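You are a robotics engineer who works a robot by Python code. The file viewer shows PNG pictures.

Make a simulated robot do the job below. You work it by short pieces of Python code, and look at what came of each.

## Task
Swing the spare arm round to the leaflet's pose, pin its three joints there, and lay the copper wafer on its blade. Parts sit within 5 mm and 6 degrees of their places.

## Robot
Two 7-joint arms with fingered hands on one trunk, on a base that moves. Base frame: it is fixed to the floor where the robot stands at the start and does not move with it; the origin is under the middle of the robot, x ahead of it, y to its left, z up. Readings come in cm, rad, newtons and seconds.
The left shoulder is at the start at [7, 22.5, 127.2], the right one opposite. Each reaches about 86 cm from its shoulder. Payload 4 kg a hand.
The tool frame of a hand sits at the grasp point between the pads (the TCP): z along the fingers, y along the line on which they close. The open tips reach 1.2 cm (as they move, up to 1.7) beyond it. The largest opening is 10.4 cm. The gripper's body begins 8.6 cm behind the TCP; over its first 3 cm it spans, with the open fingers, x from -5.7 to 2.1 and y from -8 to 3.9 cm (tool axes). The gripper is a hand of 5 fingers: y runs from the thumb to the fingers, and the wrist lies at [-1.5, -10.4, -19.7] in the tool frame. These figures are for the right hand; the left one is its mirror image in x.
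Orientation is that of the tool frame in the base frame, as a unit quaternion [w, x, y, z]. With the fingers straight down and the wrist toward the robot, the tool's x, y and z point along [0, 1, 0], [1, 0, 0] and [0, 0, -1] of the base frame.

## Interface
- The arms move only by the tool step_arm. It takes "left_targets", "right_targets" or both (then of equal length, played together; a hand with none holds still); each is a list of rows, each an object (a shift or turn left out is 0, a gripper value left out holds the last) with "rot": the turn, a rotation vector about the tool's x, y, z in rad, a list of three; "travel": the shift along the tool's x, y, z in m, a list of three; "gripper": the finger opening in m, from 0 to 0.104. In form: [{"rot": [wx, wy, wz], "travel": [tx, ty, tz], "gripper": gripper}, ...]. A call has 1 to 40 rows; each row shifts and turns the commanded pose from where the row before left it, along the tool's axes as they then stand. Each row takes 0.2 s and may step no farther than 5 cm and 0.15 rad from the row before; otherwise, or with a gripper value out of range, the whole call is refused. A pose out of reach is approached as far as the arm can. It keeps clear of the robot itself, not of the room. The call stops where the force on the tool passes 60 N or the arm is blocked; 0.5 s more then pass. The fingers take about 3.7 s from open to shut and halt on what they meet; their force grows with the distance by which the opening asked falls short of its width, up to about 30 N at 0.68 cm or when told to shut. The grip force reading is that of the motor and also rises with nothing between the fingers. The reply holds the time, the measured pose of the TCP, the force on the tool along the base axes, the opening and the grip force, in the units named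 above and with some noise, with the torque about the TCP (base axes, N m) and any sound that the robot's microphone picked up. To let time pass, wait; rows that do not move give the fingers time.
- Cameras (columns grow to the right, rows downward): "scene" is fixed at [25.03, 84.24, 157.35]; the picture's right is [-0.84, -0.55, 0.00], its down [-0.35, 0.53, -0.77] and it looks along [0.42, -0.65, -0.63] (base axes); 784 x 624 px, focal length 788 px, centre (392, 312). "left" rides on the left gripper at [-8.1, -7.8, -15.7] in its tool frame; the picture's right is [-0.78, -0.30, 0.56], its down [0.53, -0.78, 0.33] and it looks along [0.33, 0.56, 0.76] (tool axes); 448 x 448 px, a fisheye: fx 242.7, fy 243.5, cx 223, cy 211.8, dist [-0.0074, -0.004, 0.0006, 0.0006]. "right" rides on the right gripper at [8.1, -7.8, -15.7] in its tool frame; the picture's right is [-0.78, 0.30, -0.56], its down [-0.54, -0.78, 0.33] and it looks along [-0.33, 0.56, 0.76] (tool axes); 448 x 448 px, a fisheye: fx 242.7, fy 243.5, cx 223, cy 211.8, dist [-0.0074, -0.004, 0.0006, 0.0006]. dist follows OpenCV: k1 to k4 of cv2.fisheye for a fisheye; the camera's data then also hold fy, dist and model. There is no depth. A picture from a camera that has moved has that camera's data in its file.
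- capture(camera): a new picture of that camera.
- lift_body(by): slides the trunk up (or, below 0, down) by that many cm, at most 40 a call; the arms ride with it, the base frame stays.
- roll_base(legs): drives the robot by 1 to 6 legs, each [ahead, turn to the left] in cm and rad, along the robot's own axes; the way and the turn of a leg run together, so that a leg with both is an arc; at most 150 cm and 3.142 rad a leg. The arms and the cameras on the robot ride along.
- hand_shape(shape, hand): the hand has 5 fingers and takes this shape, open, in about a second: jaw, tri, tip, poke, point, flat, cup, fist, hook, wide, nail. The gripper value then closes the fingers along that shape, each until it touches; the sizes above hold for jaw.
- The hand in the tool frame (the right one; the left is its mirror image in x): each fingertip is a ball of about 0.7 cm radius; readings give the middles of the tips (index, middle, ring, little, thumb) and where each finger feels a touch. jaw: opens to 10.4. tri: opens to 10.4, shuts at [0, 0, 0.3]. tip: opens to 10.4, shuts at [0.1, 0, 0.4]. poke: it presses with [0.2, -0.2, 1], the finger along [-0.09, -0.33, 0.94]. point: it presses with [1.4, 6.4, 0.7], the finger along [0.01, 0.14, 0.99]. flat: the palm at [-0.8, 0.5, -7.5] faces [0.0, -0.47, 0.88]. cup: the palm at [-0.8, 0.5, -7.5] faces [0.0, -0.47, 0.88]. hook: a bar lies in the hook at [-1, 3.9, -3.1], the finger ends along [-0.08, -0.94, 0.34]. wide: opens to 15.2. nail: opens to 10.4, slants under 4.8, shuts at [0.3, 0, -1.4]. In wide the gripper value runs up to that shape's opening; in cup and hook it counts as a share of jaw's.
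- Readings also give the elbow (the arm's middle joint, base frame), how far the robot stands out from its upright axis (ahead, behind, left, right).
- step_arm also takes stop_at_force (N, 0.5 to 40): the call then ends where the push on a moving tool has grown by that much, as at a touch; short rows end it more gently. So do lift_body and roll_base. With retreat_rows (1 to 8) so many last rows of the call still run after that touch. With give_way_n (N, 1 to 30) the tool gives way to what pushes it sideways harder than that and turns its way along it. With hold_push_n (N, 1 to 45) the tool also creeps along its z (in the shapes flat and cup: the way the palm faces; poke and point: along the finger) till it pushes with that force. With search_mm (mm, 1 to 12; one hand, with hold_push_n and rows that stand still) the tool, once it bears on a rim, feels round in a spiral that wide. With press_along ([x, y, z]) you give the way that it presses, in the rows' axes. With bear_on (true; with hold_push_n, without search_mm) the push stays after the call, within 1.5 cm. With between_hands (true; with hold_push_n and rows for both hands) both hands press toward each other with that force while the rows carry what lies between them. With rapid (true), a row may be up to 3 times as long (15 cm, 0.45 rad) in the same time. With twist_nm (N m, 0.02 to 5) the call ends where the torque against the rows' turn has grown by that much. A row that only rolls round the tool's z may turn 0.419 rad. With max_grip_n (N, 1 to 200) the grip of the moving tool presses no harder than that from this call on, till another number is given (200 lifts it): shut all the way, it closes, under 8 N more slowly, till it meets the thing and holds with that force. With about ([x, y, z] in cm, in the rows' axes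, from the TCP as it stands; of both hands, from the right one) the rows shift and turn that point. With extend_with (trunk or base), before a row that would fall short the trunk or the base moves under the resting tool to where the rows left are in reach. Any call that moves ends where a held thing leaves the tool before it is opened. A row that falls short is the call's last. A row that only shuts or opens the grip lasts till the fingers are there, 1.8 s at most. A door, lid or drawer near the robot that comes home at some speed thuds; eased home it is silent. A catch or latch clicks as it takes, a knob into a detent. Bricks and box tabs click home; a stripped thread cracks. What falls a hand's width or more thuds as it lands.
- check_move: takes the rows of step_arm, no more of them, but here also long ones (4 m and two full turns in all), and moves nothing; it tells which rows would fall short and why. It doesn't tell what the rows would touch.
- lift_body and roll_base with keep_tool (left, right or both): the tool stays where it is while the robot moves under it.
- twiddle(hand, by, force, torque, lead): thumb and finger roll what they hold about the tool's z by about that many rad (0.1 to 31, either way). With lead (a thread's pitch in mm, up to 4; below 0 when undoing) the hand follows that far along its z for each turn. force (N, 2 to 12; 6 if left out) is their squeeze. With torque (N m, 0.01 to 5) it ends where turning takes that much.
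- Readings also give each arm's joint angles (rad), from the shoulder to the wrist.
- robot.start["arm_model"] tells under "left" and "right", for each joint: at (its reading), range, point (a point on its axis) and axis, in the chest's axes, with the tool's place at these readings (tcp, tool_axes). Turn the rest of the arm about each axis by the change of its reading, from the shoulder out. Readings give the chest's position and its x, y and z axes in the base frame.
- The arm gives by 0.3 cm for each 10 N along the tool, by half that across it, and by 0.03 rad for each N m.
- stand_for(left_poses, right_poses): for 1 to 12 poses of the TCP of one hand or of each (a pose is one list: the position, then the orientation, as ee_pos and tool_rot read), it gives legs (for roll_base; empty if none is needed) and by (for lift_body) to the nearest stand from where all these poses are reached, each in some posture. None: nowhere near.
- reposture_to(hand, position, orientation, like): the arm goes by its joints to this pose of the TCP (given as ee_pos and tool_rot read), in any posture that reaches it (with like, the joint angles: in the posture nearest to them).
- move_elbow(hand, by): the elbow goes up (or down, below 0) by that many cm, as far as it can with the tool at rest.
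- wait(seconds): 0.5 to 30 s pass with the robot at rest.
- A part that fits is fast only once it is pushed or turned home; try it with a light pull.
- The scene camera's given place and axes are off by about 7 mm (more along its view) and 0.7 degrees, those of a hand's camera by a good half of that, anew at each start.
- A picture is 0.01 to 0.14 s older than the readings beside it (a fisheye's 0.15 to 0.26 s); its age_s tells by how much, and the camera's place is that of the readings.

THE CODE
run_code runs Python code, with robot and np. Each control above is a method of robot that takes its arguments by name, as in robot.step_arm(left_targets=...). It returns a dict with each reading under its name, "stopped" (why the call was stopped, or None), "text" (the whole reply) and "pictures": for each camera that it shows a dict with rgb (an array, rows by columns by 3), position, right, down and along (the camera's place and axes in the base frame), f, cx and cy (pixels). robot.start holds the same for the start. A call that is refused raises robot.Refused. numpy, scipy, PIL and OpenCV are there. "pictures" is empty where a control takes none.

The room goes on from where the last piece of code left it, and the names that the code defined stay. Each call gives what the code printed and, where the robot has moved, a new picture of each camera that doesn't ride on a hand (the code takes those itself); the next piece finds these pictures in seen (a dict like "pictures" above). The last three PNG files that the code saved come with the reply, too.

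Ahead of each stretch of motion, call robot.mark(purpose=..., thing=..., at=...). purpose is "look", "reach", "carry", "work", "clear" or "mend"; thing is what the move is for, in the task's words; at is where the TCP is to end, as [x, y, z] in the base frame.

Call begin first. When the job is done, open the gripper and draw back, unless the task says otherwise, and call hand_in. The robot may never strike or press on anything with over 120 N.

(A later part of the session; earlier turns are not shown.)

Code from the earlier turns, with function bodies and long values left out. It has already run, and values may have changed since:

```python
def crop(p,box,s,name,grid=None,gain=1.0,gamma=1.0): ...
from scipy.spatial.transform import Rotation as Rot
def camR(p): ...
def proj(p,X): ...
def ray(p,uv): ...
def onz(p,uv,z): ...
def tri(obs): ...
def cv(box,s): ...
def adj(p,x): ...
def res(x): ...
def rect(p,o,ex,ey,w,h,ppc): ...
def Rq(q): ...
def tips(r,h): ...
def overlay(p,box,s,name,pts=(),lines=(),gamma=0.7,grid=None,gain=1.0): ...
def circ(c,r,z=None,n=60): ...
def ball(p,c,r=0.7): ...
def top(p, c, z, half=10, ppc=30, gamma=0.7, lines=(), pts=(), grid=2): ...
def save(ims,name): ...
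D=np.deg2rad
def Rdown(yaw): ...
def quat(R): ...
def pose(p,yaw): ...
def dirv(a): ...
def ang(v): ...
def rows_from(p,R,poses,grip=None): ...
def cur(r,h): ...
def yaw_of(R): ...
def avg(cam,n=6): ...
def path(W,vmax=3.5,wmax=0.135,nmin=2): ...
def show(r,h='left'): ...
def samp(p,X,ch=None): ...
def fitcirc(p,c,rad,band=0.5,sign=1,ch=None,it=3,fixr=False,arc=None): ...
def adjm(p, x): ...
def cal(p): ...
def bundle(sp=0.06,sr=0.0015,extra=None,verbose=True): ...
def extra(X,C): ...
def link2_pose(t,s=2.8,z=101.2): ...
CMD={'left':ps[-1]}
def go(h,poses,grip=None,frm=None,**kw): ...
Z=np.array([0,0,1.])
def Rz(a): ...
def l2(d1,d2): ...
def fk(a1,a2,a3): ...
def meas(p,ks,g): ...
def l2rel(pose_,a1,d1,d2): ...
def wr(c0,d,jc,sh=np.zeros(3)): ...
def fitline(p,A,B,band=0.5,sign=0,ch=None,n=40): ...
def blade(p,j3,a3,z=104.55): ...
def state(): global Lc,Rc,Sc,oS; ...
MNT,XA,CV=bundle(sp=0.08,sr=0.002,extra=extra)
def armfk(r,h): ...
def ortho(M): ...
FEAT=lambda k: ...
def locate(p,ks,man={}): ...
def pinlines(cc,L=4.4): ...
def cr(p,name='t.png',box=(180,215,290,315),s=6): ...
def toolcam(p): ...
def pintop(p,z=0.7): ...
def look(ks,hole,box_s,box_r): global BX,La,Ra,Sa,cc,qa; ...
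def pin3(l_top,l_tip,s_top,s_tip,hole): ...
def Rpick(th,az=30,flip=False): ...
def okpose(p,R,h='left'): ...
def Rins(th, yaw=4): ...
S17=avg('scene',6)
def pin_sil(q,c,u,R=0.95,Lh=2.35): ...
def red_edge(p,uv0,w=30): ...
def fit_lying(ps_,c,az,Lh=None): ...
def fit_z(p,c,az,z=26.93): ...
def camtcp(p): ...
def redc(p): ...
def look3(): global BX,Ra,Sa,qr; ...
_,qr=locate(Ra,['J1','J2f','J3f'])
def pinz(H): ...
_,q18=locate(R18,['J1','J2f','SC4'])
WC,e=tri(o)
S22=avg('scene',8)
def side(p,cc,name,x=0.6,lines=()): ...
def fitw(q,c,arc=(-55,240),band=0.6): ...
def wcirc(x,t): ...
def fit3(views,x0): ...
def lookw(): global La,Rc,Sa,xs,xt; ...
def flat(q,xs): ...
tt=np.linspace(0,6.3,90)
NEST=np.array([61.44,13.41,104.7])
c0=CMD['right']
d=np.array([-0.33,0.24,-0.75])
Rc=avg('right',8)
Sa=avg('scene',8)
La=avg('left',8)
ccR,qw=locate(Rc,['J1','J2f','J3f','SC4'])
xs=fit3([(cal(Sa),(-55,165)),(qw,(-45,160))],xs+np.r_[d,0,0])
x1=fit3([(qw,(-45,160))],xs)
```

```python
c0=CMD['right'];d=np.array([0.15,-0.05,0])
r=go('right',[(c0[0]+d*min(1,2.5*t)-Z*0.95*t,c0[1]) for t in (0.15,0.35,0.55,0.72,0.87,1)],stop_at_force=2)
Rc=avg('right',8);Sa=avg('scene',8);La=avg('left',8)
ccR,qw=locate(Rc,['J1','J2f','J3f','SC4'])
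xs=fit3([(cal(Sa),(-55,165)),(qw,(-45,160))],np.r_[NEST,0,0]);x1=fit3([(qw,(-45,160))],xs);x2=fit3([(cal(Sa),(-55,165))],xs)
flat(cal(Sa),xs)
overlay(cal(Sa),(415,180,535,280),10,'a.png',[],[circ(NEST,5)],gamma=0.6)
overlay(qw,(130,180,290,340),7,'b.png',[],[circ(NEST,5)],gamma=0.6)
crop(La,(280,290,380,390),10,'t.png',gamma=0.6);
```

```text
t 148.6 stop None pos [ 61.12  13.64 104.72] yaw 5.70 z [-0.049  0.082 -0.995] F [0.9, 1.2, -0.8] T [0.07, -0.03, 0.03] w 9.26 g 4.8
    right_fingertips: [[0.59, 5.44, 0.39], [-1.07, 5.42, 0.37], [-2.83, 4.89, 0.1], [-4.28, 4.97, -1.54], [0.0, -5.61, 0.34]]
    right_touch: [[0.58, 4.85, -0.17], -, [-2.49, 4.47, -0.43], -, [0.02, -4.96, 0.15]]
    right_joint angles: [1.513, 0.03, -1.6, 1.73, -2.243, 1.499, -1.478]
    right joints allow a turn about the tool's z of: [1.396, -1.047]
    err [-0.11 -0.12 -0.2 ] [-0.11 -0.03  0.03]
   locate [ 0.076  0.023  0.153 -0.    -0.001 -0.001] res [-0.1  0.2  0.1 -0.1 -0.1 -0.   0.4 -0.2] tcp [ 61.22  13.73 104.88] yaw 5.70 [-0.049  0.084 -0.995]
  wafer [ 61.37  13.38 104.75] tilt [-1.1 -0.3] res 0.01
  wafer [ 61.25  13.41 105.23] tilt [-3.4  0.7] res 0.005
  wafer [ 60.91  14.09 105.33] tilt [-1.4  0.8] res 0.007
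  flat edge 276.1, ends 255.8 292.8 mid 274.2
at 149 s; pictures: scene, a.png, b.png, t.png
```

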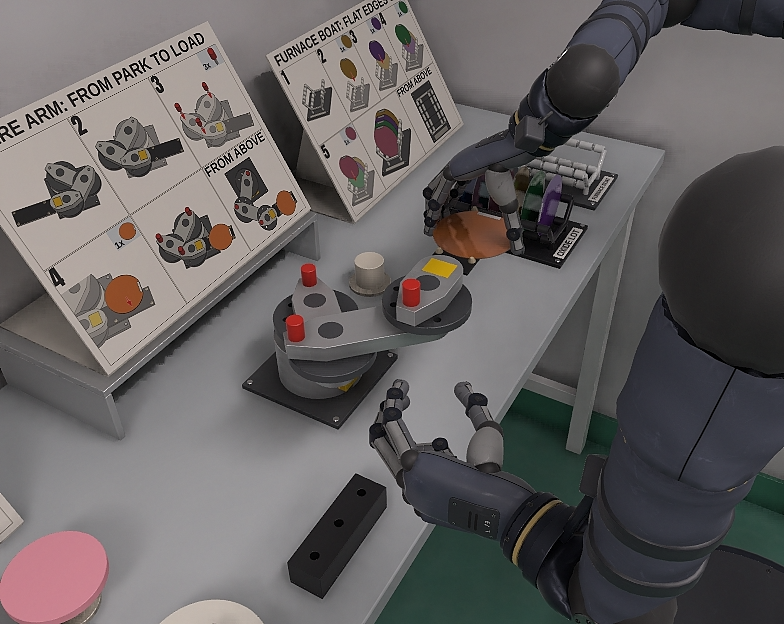

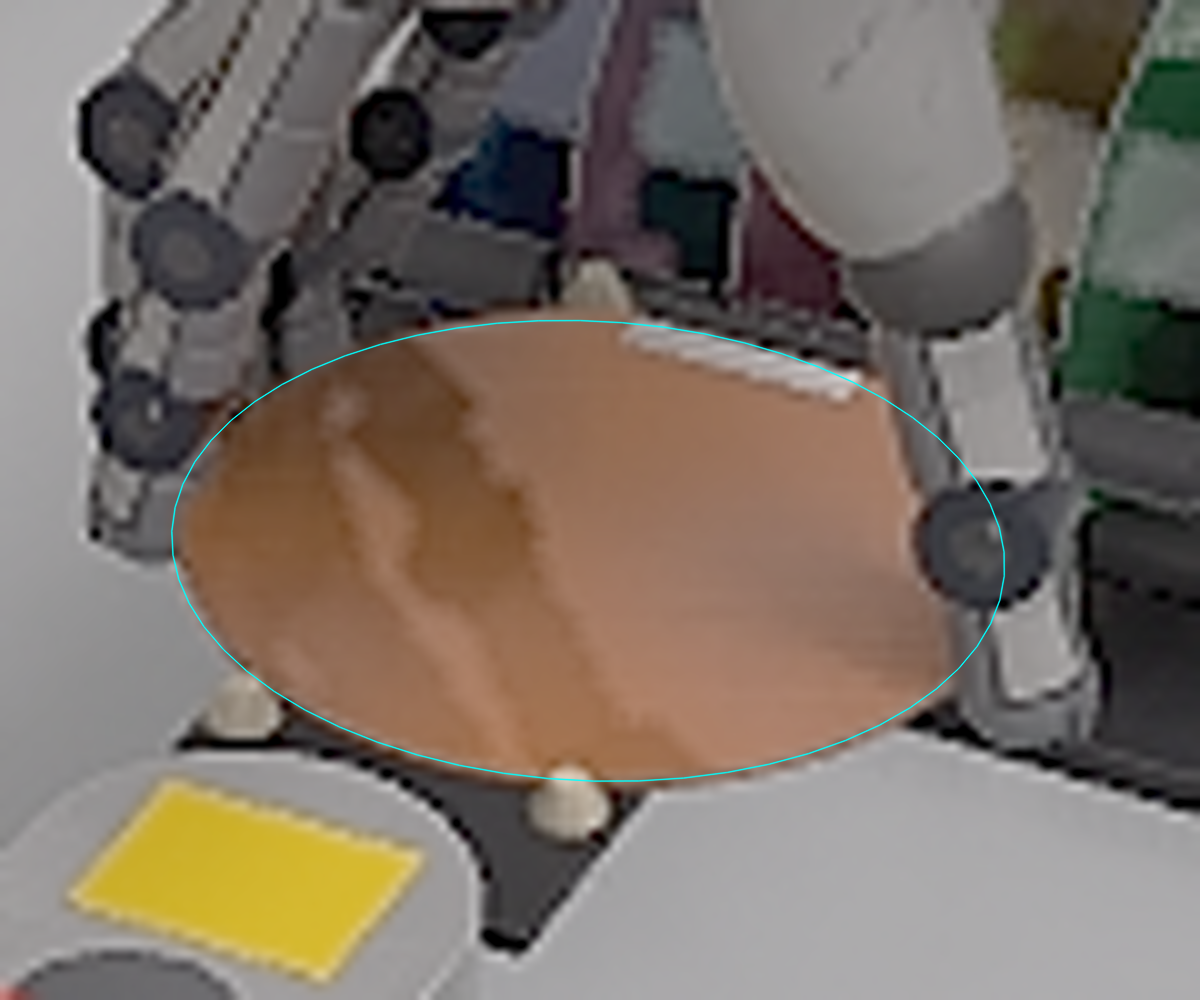

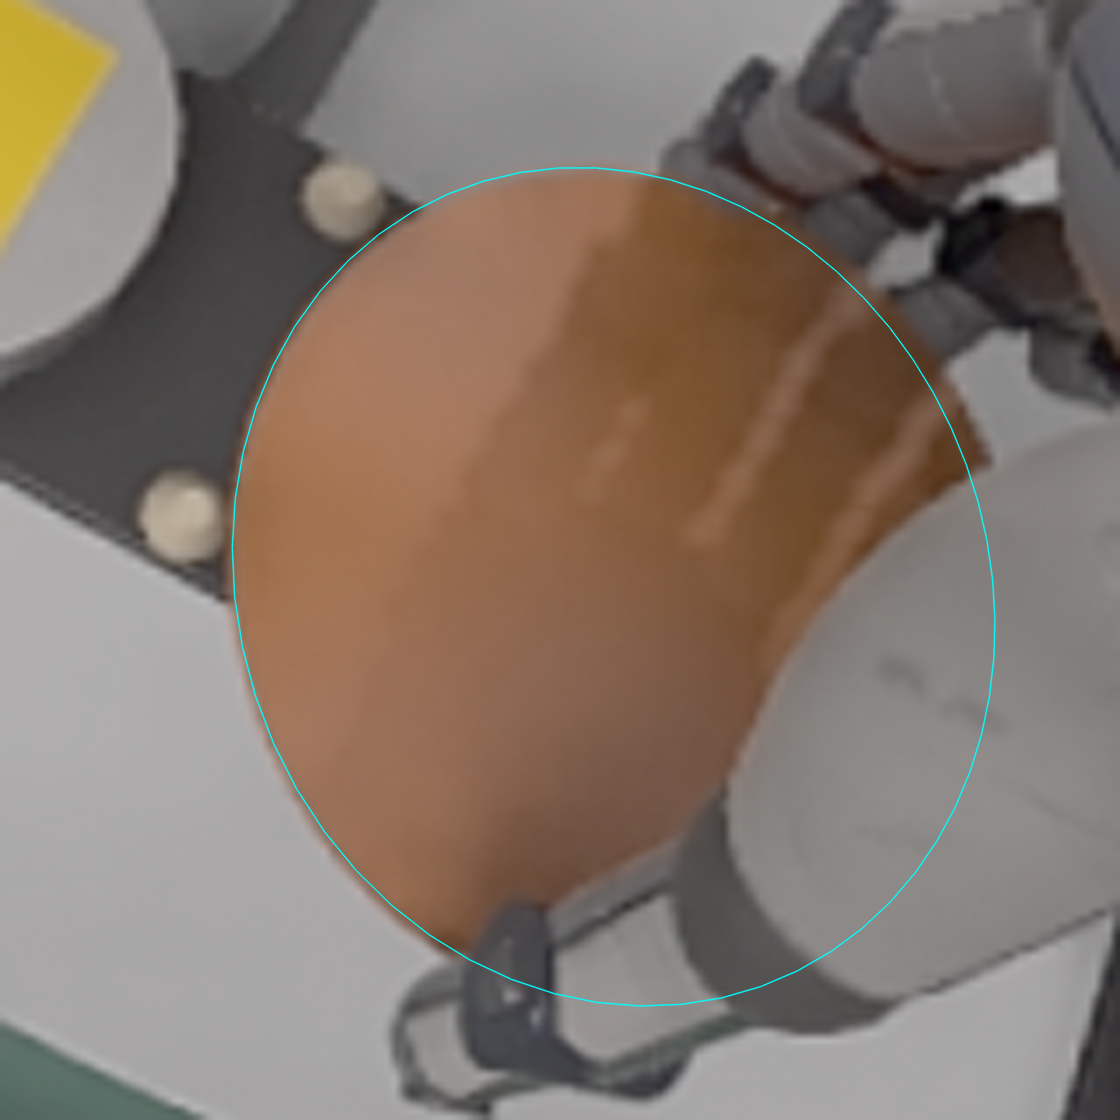

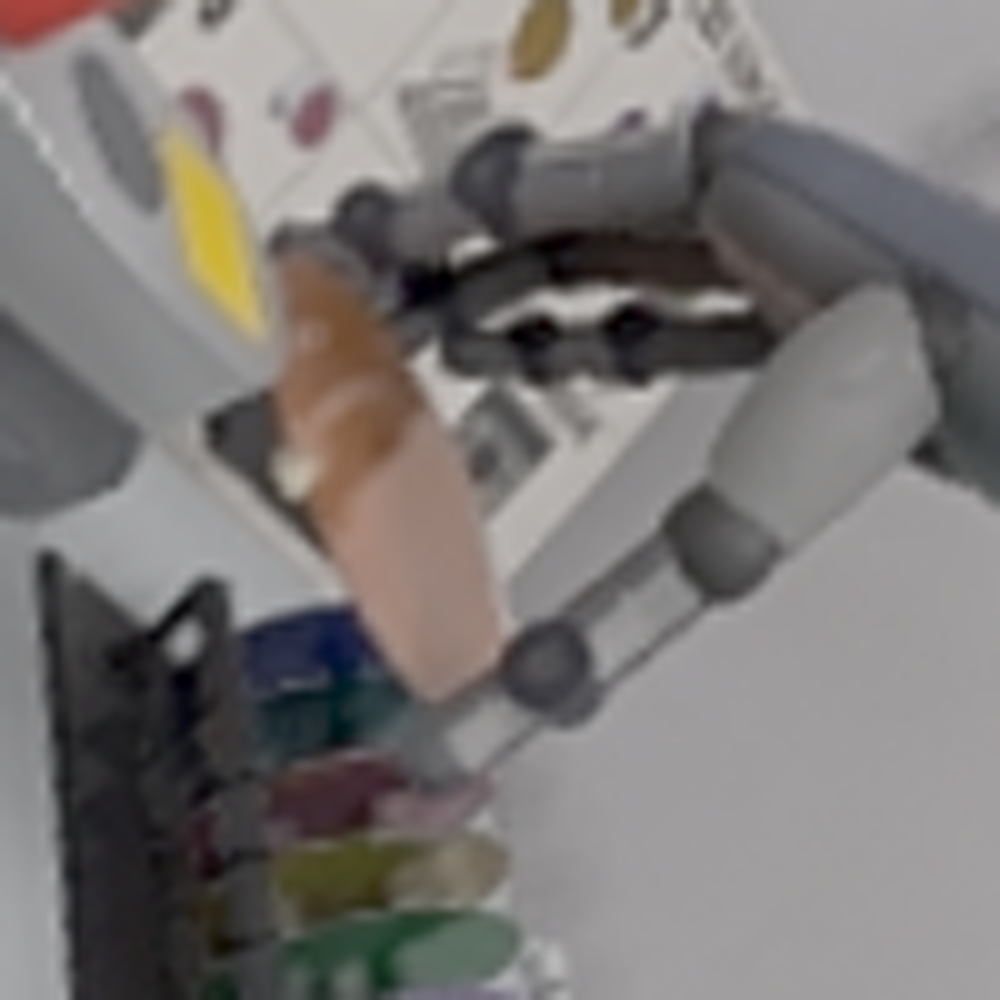

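```python
c0=CMD['right']
r=go('right',[(c0[0]+np.array([0.05,0,-0.22])*t,c0[1]) for t in (0.35,0.7,1)],stop_at_force=2)
robot.mark(purpose='clear',thing='copper wafer',at=[56,3,120])
r=go('right',[CMD['right']],grip=12.2)
Rc=avg('right',8);Sa=avg('scene',8);La=avg('left',8)
ccR,qw=locate(Rc,['J1','J2f','J3f','SC4'])
xs=fit3([(cal(Sa),(-55,165)),(qw,(-45,160))],np.r_[NEST,0,0]);flat(cal(Sa),xs)
crop(Sa,(415,180,535,280),10,'a.png',gamma=0.6)
overlay(qw,(130,170,300,360),6,'t.png',[],[circ(NEST,5)],gamma=0.6);
```

```text
t 149.6 stop None pos [ 61.09  13.79 104.7 ] yaw 5.70 z [-0.048  0.087 -0.995] F [0.3, -0.1, 2.1] T [0.01, -0.01, 0.01] w 9.27 g 4.5
    right_fingertips: [[0.59, 5.44, 0.39], [-1.07, 5.42, 0.37], [-2.68, 4.84, 0.05], [-4.28, 4.97, -1.54], [0.0, -5.61, 0.34]]
    right_touch: [[0.64, 4.9, -0.37], -, -, -, [0.04, -4.96, 0.03]]
    right_joint angles: [1.51, 0.028, -1.604, 1.728, -2.246, 1.496, -1.478]
    right joints allow a turn about the tool's z of: [1.222, -1.047]
    err [-0.19  0.03  0.  ] [ 0.13 -0.1   0.02]
t 151.1 stop None pos [ 61.23  13.74 104.46] yaw 5.71 z [-0.051  0.084 -0.995] F [-0.3, -0.1, 0.1] T [0.01, -0.02, 0.03] w 11.79 g 0.1
    left_mean force: [-0.08, -0.24, -0.19]
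    right_mean force: [-0.12, 0.01, 0.65]
    right_fingertips: [[0.58, 6.74, -0.08], [-1.1, 6.74, -0.12], [-2.8, 6.8, -0.53], [-4.29, 6.49, -2.43], [0.1, -6.77, -0.35]]
    right_joint angles: [1.508, 0.028, -1.606, 1.726, -2.246, 1.494, -1.478]
    right joints allow a turn about the tool's z of: [1.222, -1.047]
    err [-0.05 -0.02 -0.24] [-0.04  0.06  0.03]
   skip SC4 0.21 0.026
   locate [ 0.112 -0.035 -0.061 -0.     0.    -0.001] res [-0.1  0.1  0.1  0.  -0.  -0. ] tcp [ 61.22  13.79 104.42] yaw 5.71 [-0.051  0.084 -0.995]
  wafer [ 61.22  13.39 104.68] tilt [-0.2 -0.2] res 0.009
  flat edge 275.7, ends 256.2 293.0 mid 274.6
at 151 s; pictures: scene, a.png, t.png
```

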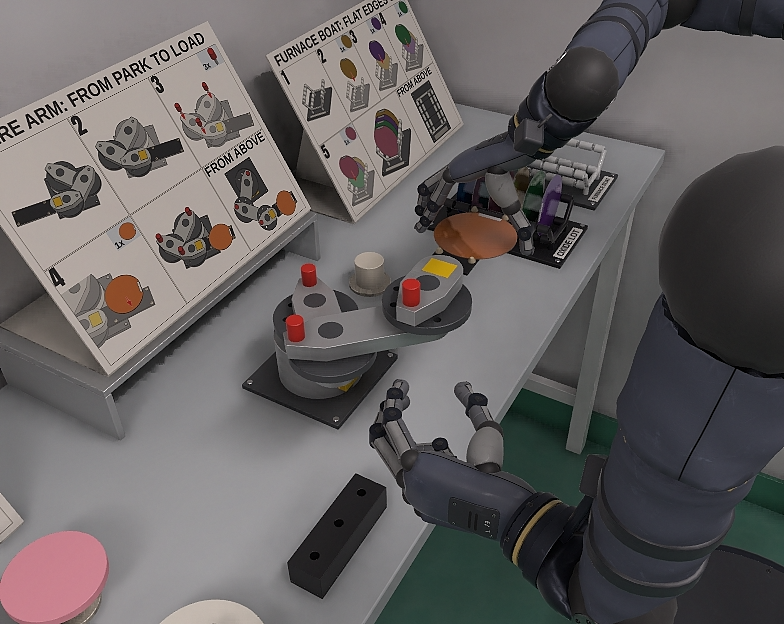

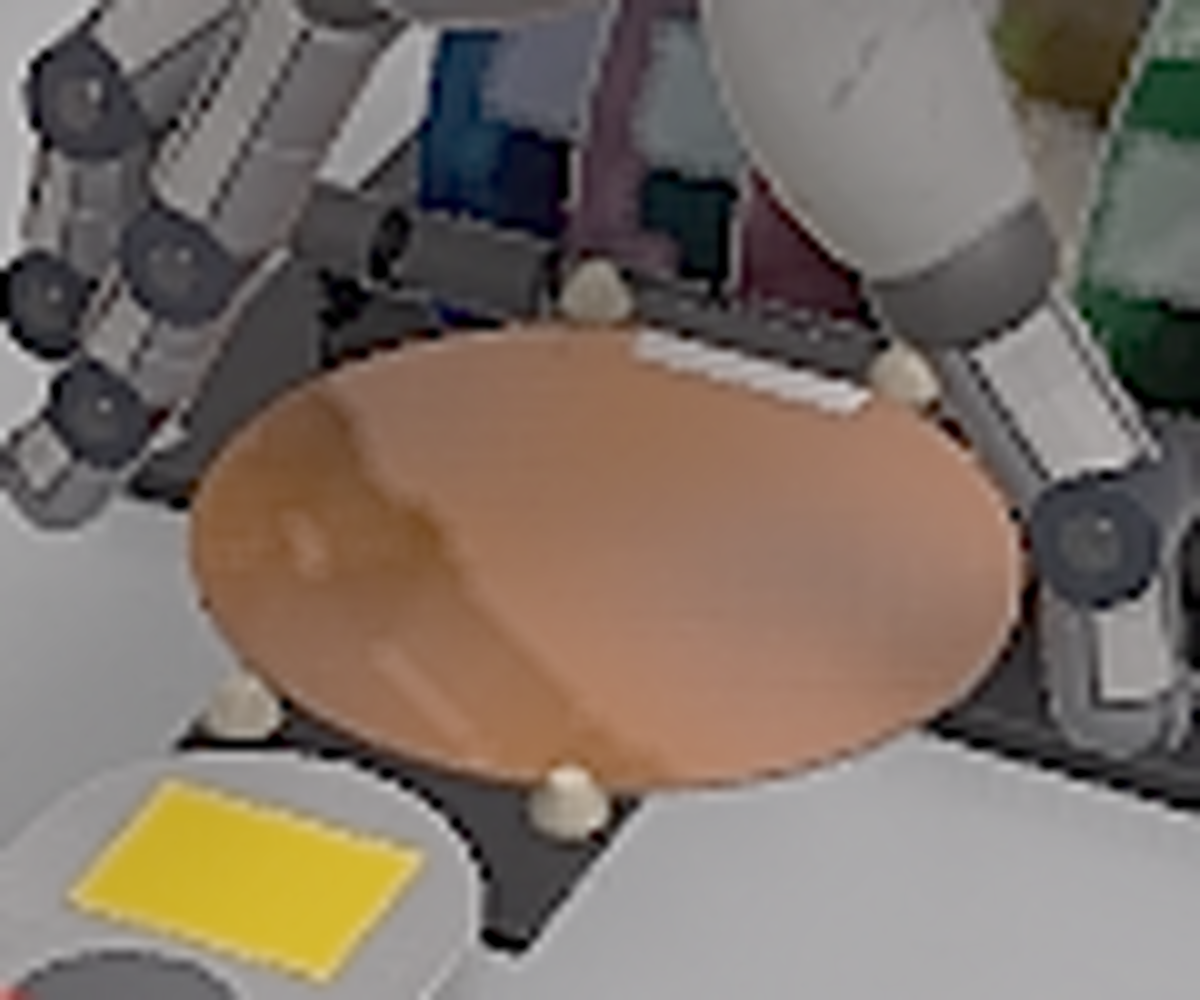

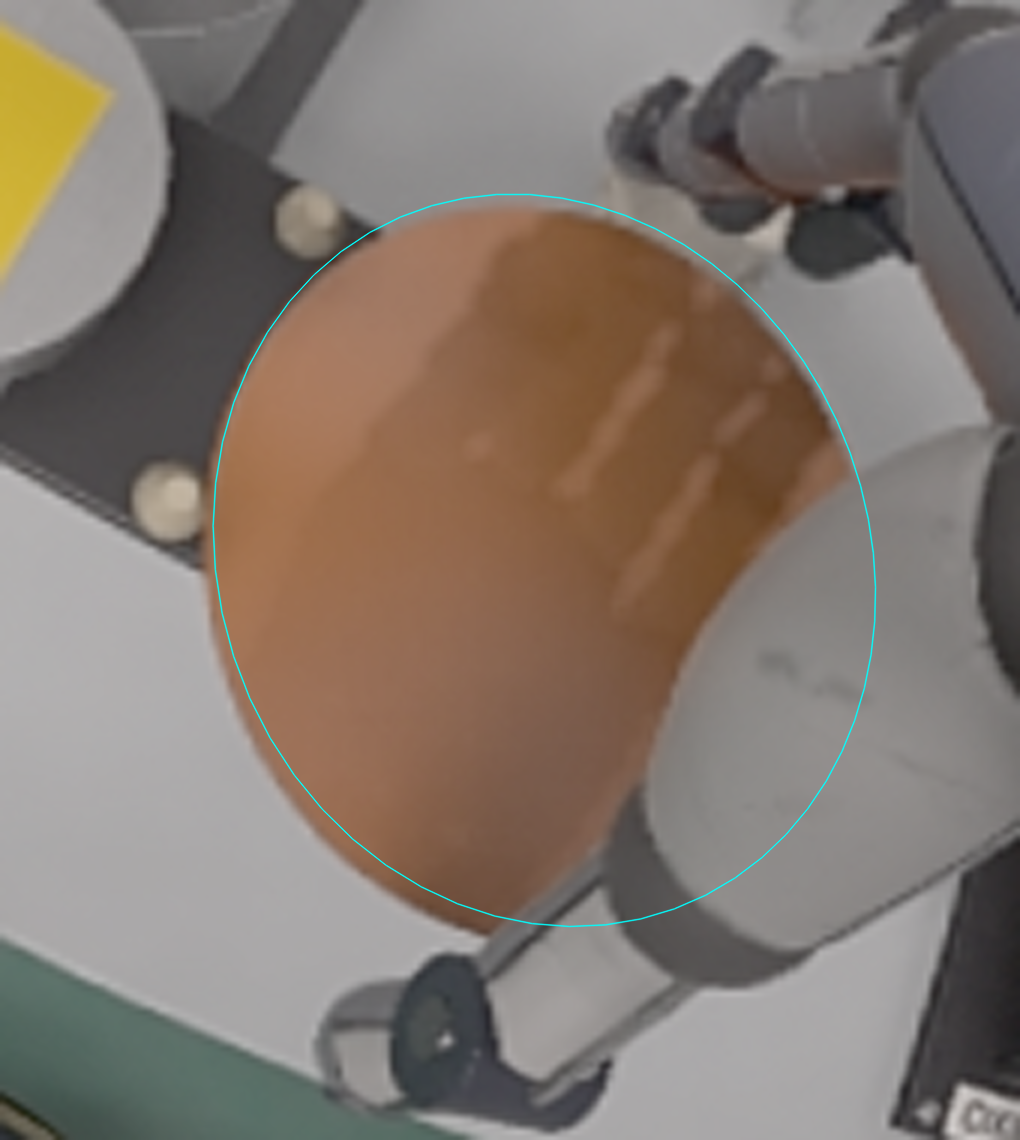

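```python
robot.mark(purpose='clear', thing='copper wafer', at=[56,3,120])
c0=CMD['right']
print(c0)
P=path([c0,(c0[0]+Z*5,c0[1]),(np.array([56,3,120.]),Rdown(3))],vmax=2.5)
for p in P: print(np.round(p[0],2))
r=go('right',P)
print(r['text'])
```

```text
(array([ 61.2809039 ,  13.76315342, 104.69792335]), array([[-0.09485672,  0.99424923, -0.04970582],
       [ 0.99151924,  0.09881618,  0.08440951],
       [ 0.08883583, -0.04127746, -0.99519062]]))
[ 61.28  13.76 105.49]
[ 61.28  13.76 107.28]
[ 61.28  13.76 109.66]
[ 61.08  13.35 111.97]
[ 60.54  12.25 114.01]
[ 59.8   10.75 115.7 ]
[ 58.96   9.02 117.09]
[ 58.04   7.16 118.24]
[ 57.08   5.19 119.18]
[ 56.33   3.68 119.77]
[ 56.   3. 120.]
t 153.8 stop None pos [ 55.85   2.9  119.67] yaw 2.92 z [ 0.001  0.01  -1.   ] F [0.9, 0.2, -0.1] T [0.0, -0.05, 0.0] w 11.79 g 0.1
    right_fingertips: [[0.58, 6.74, -0.08], [-1.1, 6.74, -0.12], [-2.8, 6.8, -0.53], [-4.29, 6.49, -2.43], [0.04, -6.79, -0.44]]
    right_joint angles: [1.883, 0.278, -1.44, 2.08, -1.845, 1.719, -1.422]
    right joints allow a turn about the tool's z of: [5.585, -1.222]
    err [-0.15 -0.1  -0.33] [ 0.57 -0.07 -0.08]
time: 153.8
left_ee_pos: [49.42, 42.53, 108.72]
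left_tool_rot: [0.639, 0.3, 0.642, -0.301]
left_wrist_force: [-0.4, 1.0, 0.1]
left_torque: [-0.01, 0.01, -0.03]
left_width: 3.72
left_grip_force: 0.0
left_shape: tri
left_fingertips: [[-0.94, 2.64, 0.39], [0.85, 2.64, 0.39], [2.53, -0.65, -5.55], [3.59, -0.79, -6.21], [0.15, -2.72, 0.37]]
left_joint angles: [-0.4, 1.997, -1.049, 2.08, 1.559, 1.484, 1.456]
left_elbow: [26.61, 53.32, 138.09]
right_ee_pos: [55.85, 2.9, 119.67]
right_tool_rot: [-0.003, 0.689, 0.725, 0.004]
right_wrist_force: [0.9, 0.2, -0.1]
right_torque: [0.0, -0.05, 0.0]
right_width: 11.79
right_grip_force: 0.1
right_shape: wide
right_fingertips: [[0.58, 6.74, -0.08], [-1.1, 6.74, -0.12], [-2.8, 6.8, -0.53], [-4.29, 6.49, -2.43], [0.04, -6.79, -0.44]]
right_joint angles: [1.883, 0.278, -1.44, 2.08, -1.845, 1.719, -1.422]
right_elbow: [51.78, -29.68, 137.55]
right joints allow a turn about the tool's z of: [5.585, -1.222]
trunk travel left (down, up): [-76.9, 17.1]
robot x, y, heading: [13.65, -0.46, -0.002]
stands out: [50.3, 27.0, 59.7, 35.9]
chest position: [13.93, -0.1, 127.48]
chest axes: [[1.0, -0.0013, -0.0001], [0.0013, 1.0, -0.0001], [0.0001, 0.0001, 1.0]]
at 154 s; pictures: scene
```

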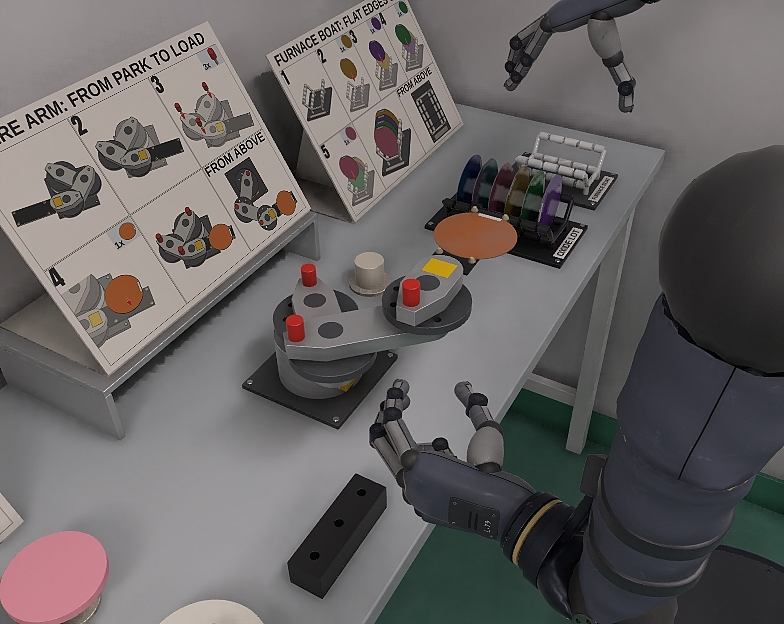

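```python
from PIL import Image
def still(cam,n=6):
    ims=[]
    for i in range(n):
        q=robot.capture(camera=cam)['pictures'][cam]
        ims.append(q['rgb'].astype(float))
    return np.mean(ims,0).astype(np.uint8)
s=still('scene'); R_=still('right'); L_=still('left')
Image.fromarray(s[130:440,130:560]).resize((1290,930),Image.LANCZOS).save('f_scene.png')
Image.fromarray(R_).resize((1120,1120),Image.LANCZOS).save('f_right.png')
Image.fromarray(L_).resize((1120,1120),Image.LANCZOS).save('f_left.png')
```

```text
at 154 s; pictures: f_scene.png, f_right.png, f_left.png
```

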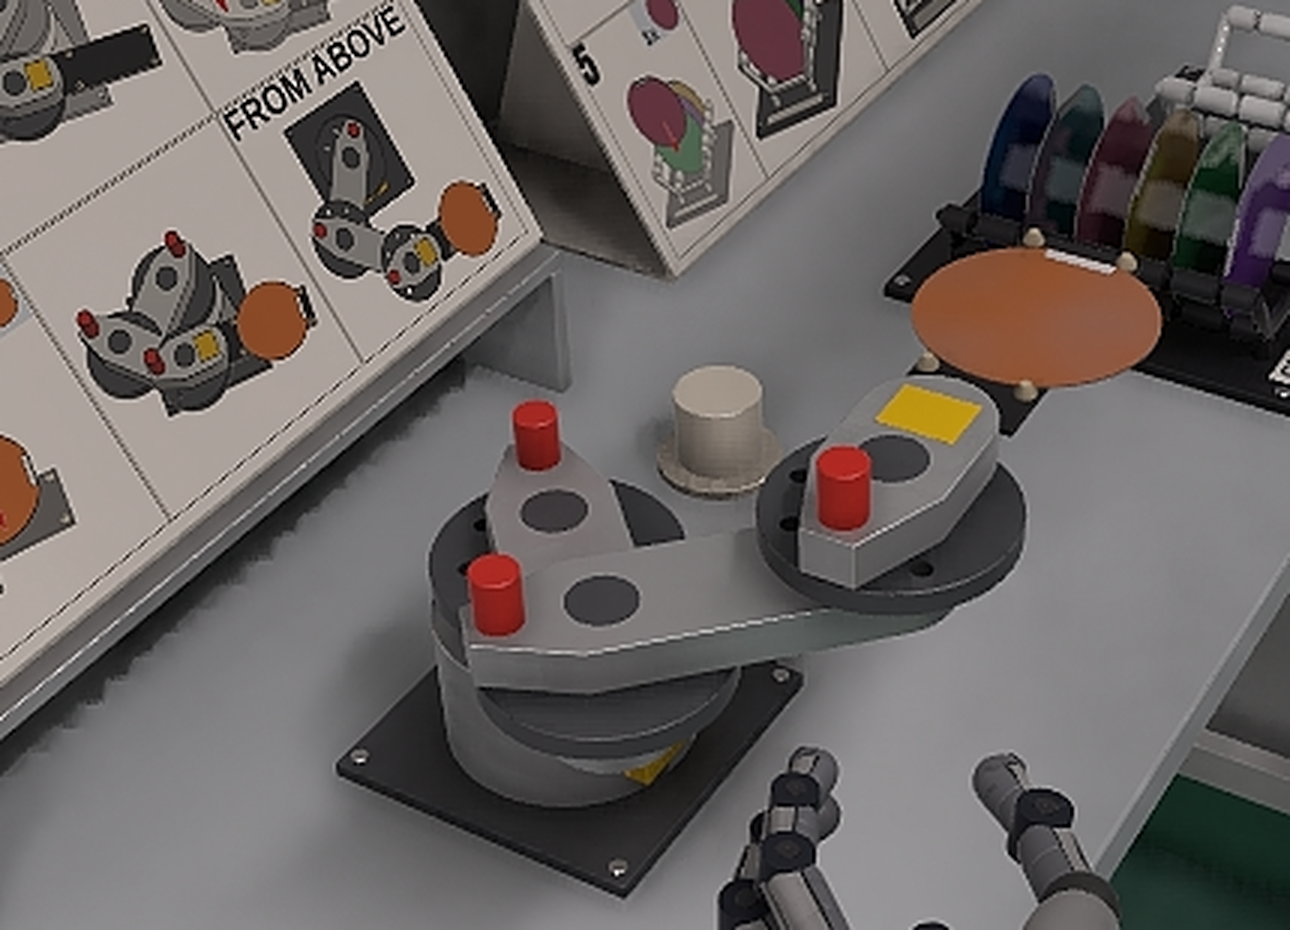

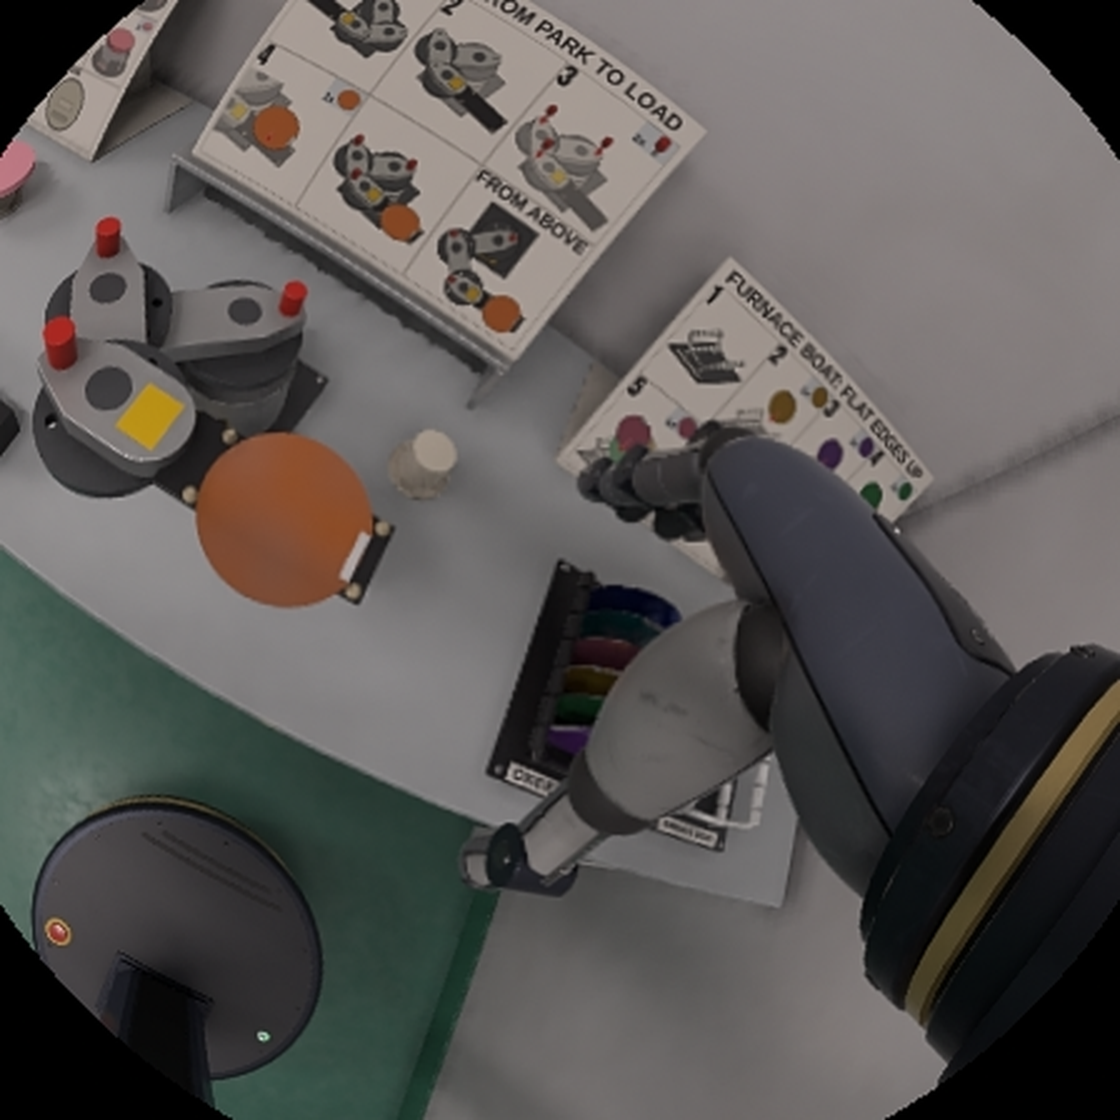

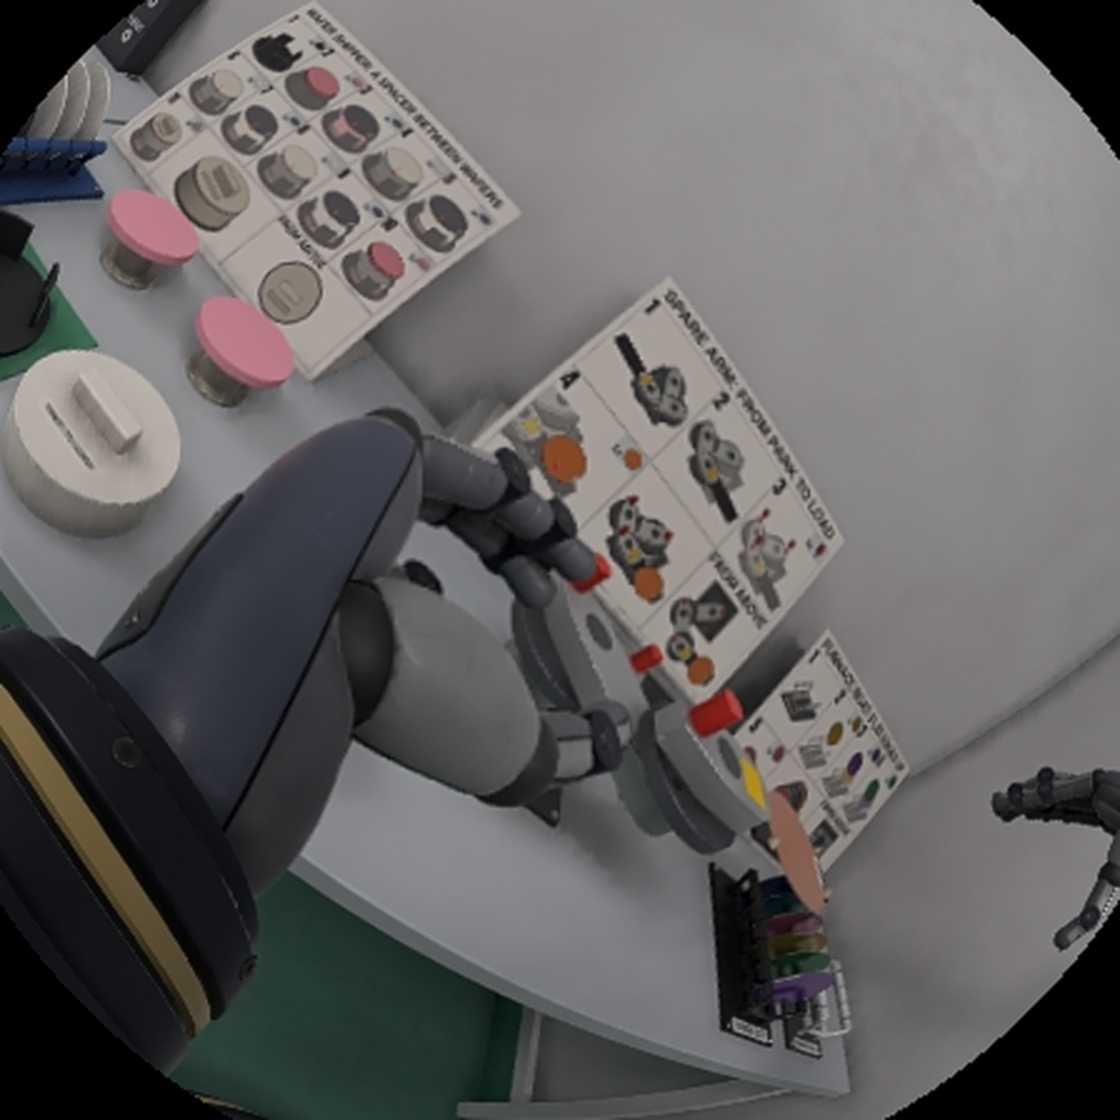

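Request:
hand_in()

```text
Handed in.
```

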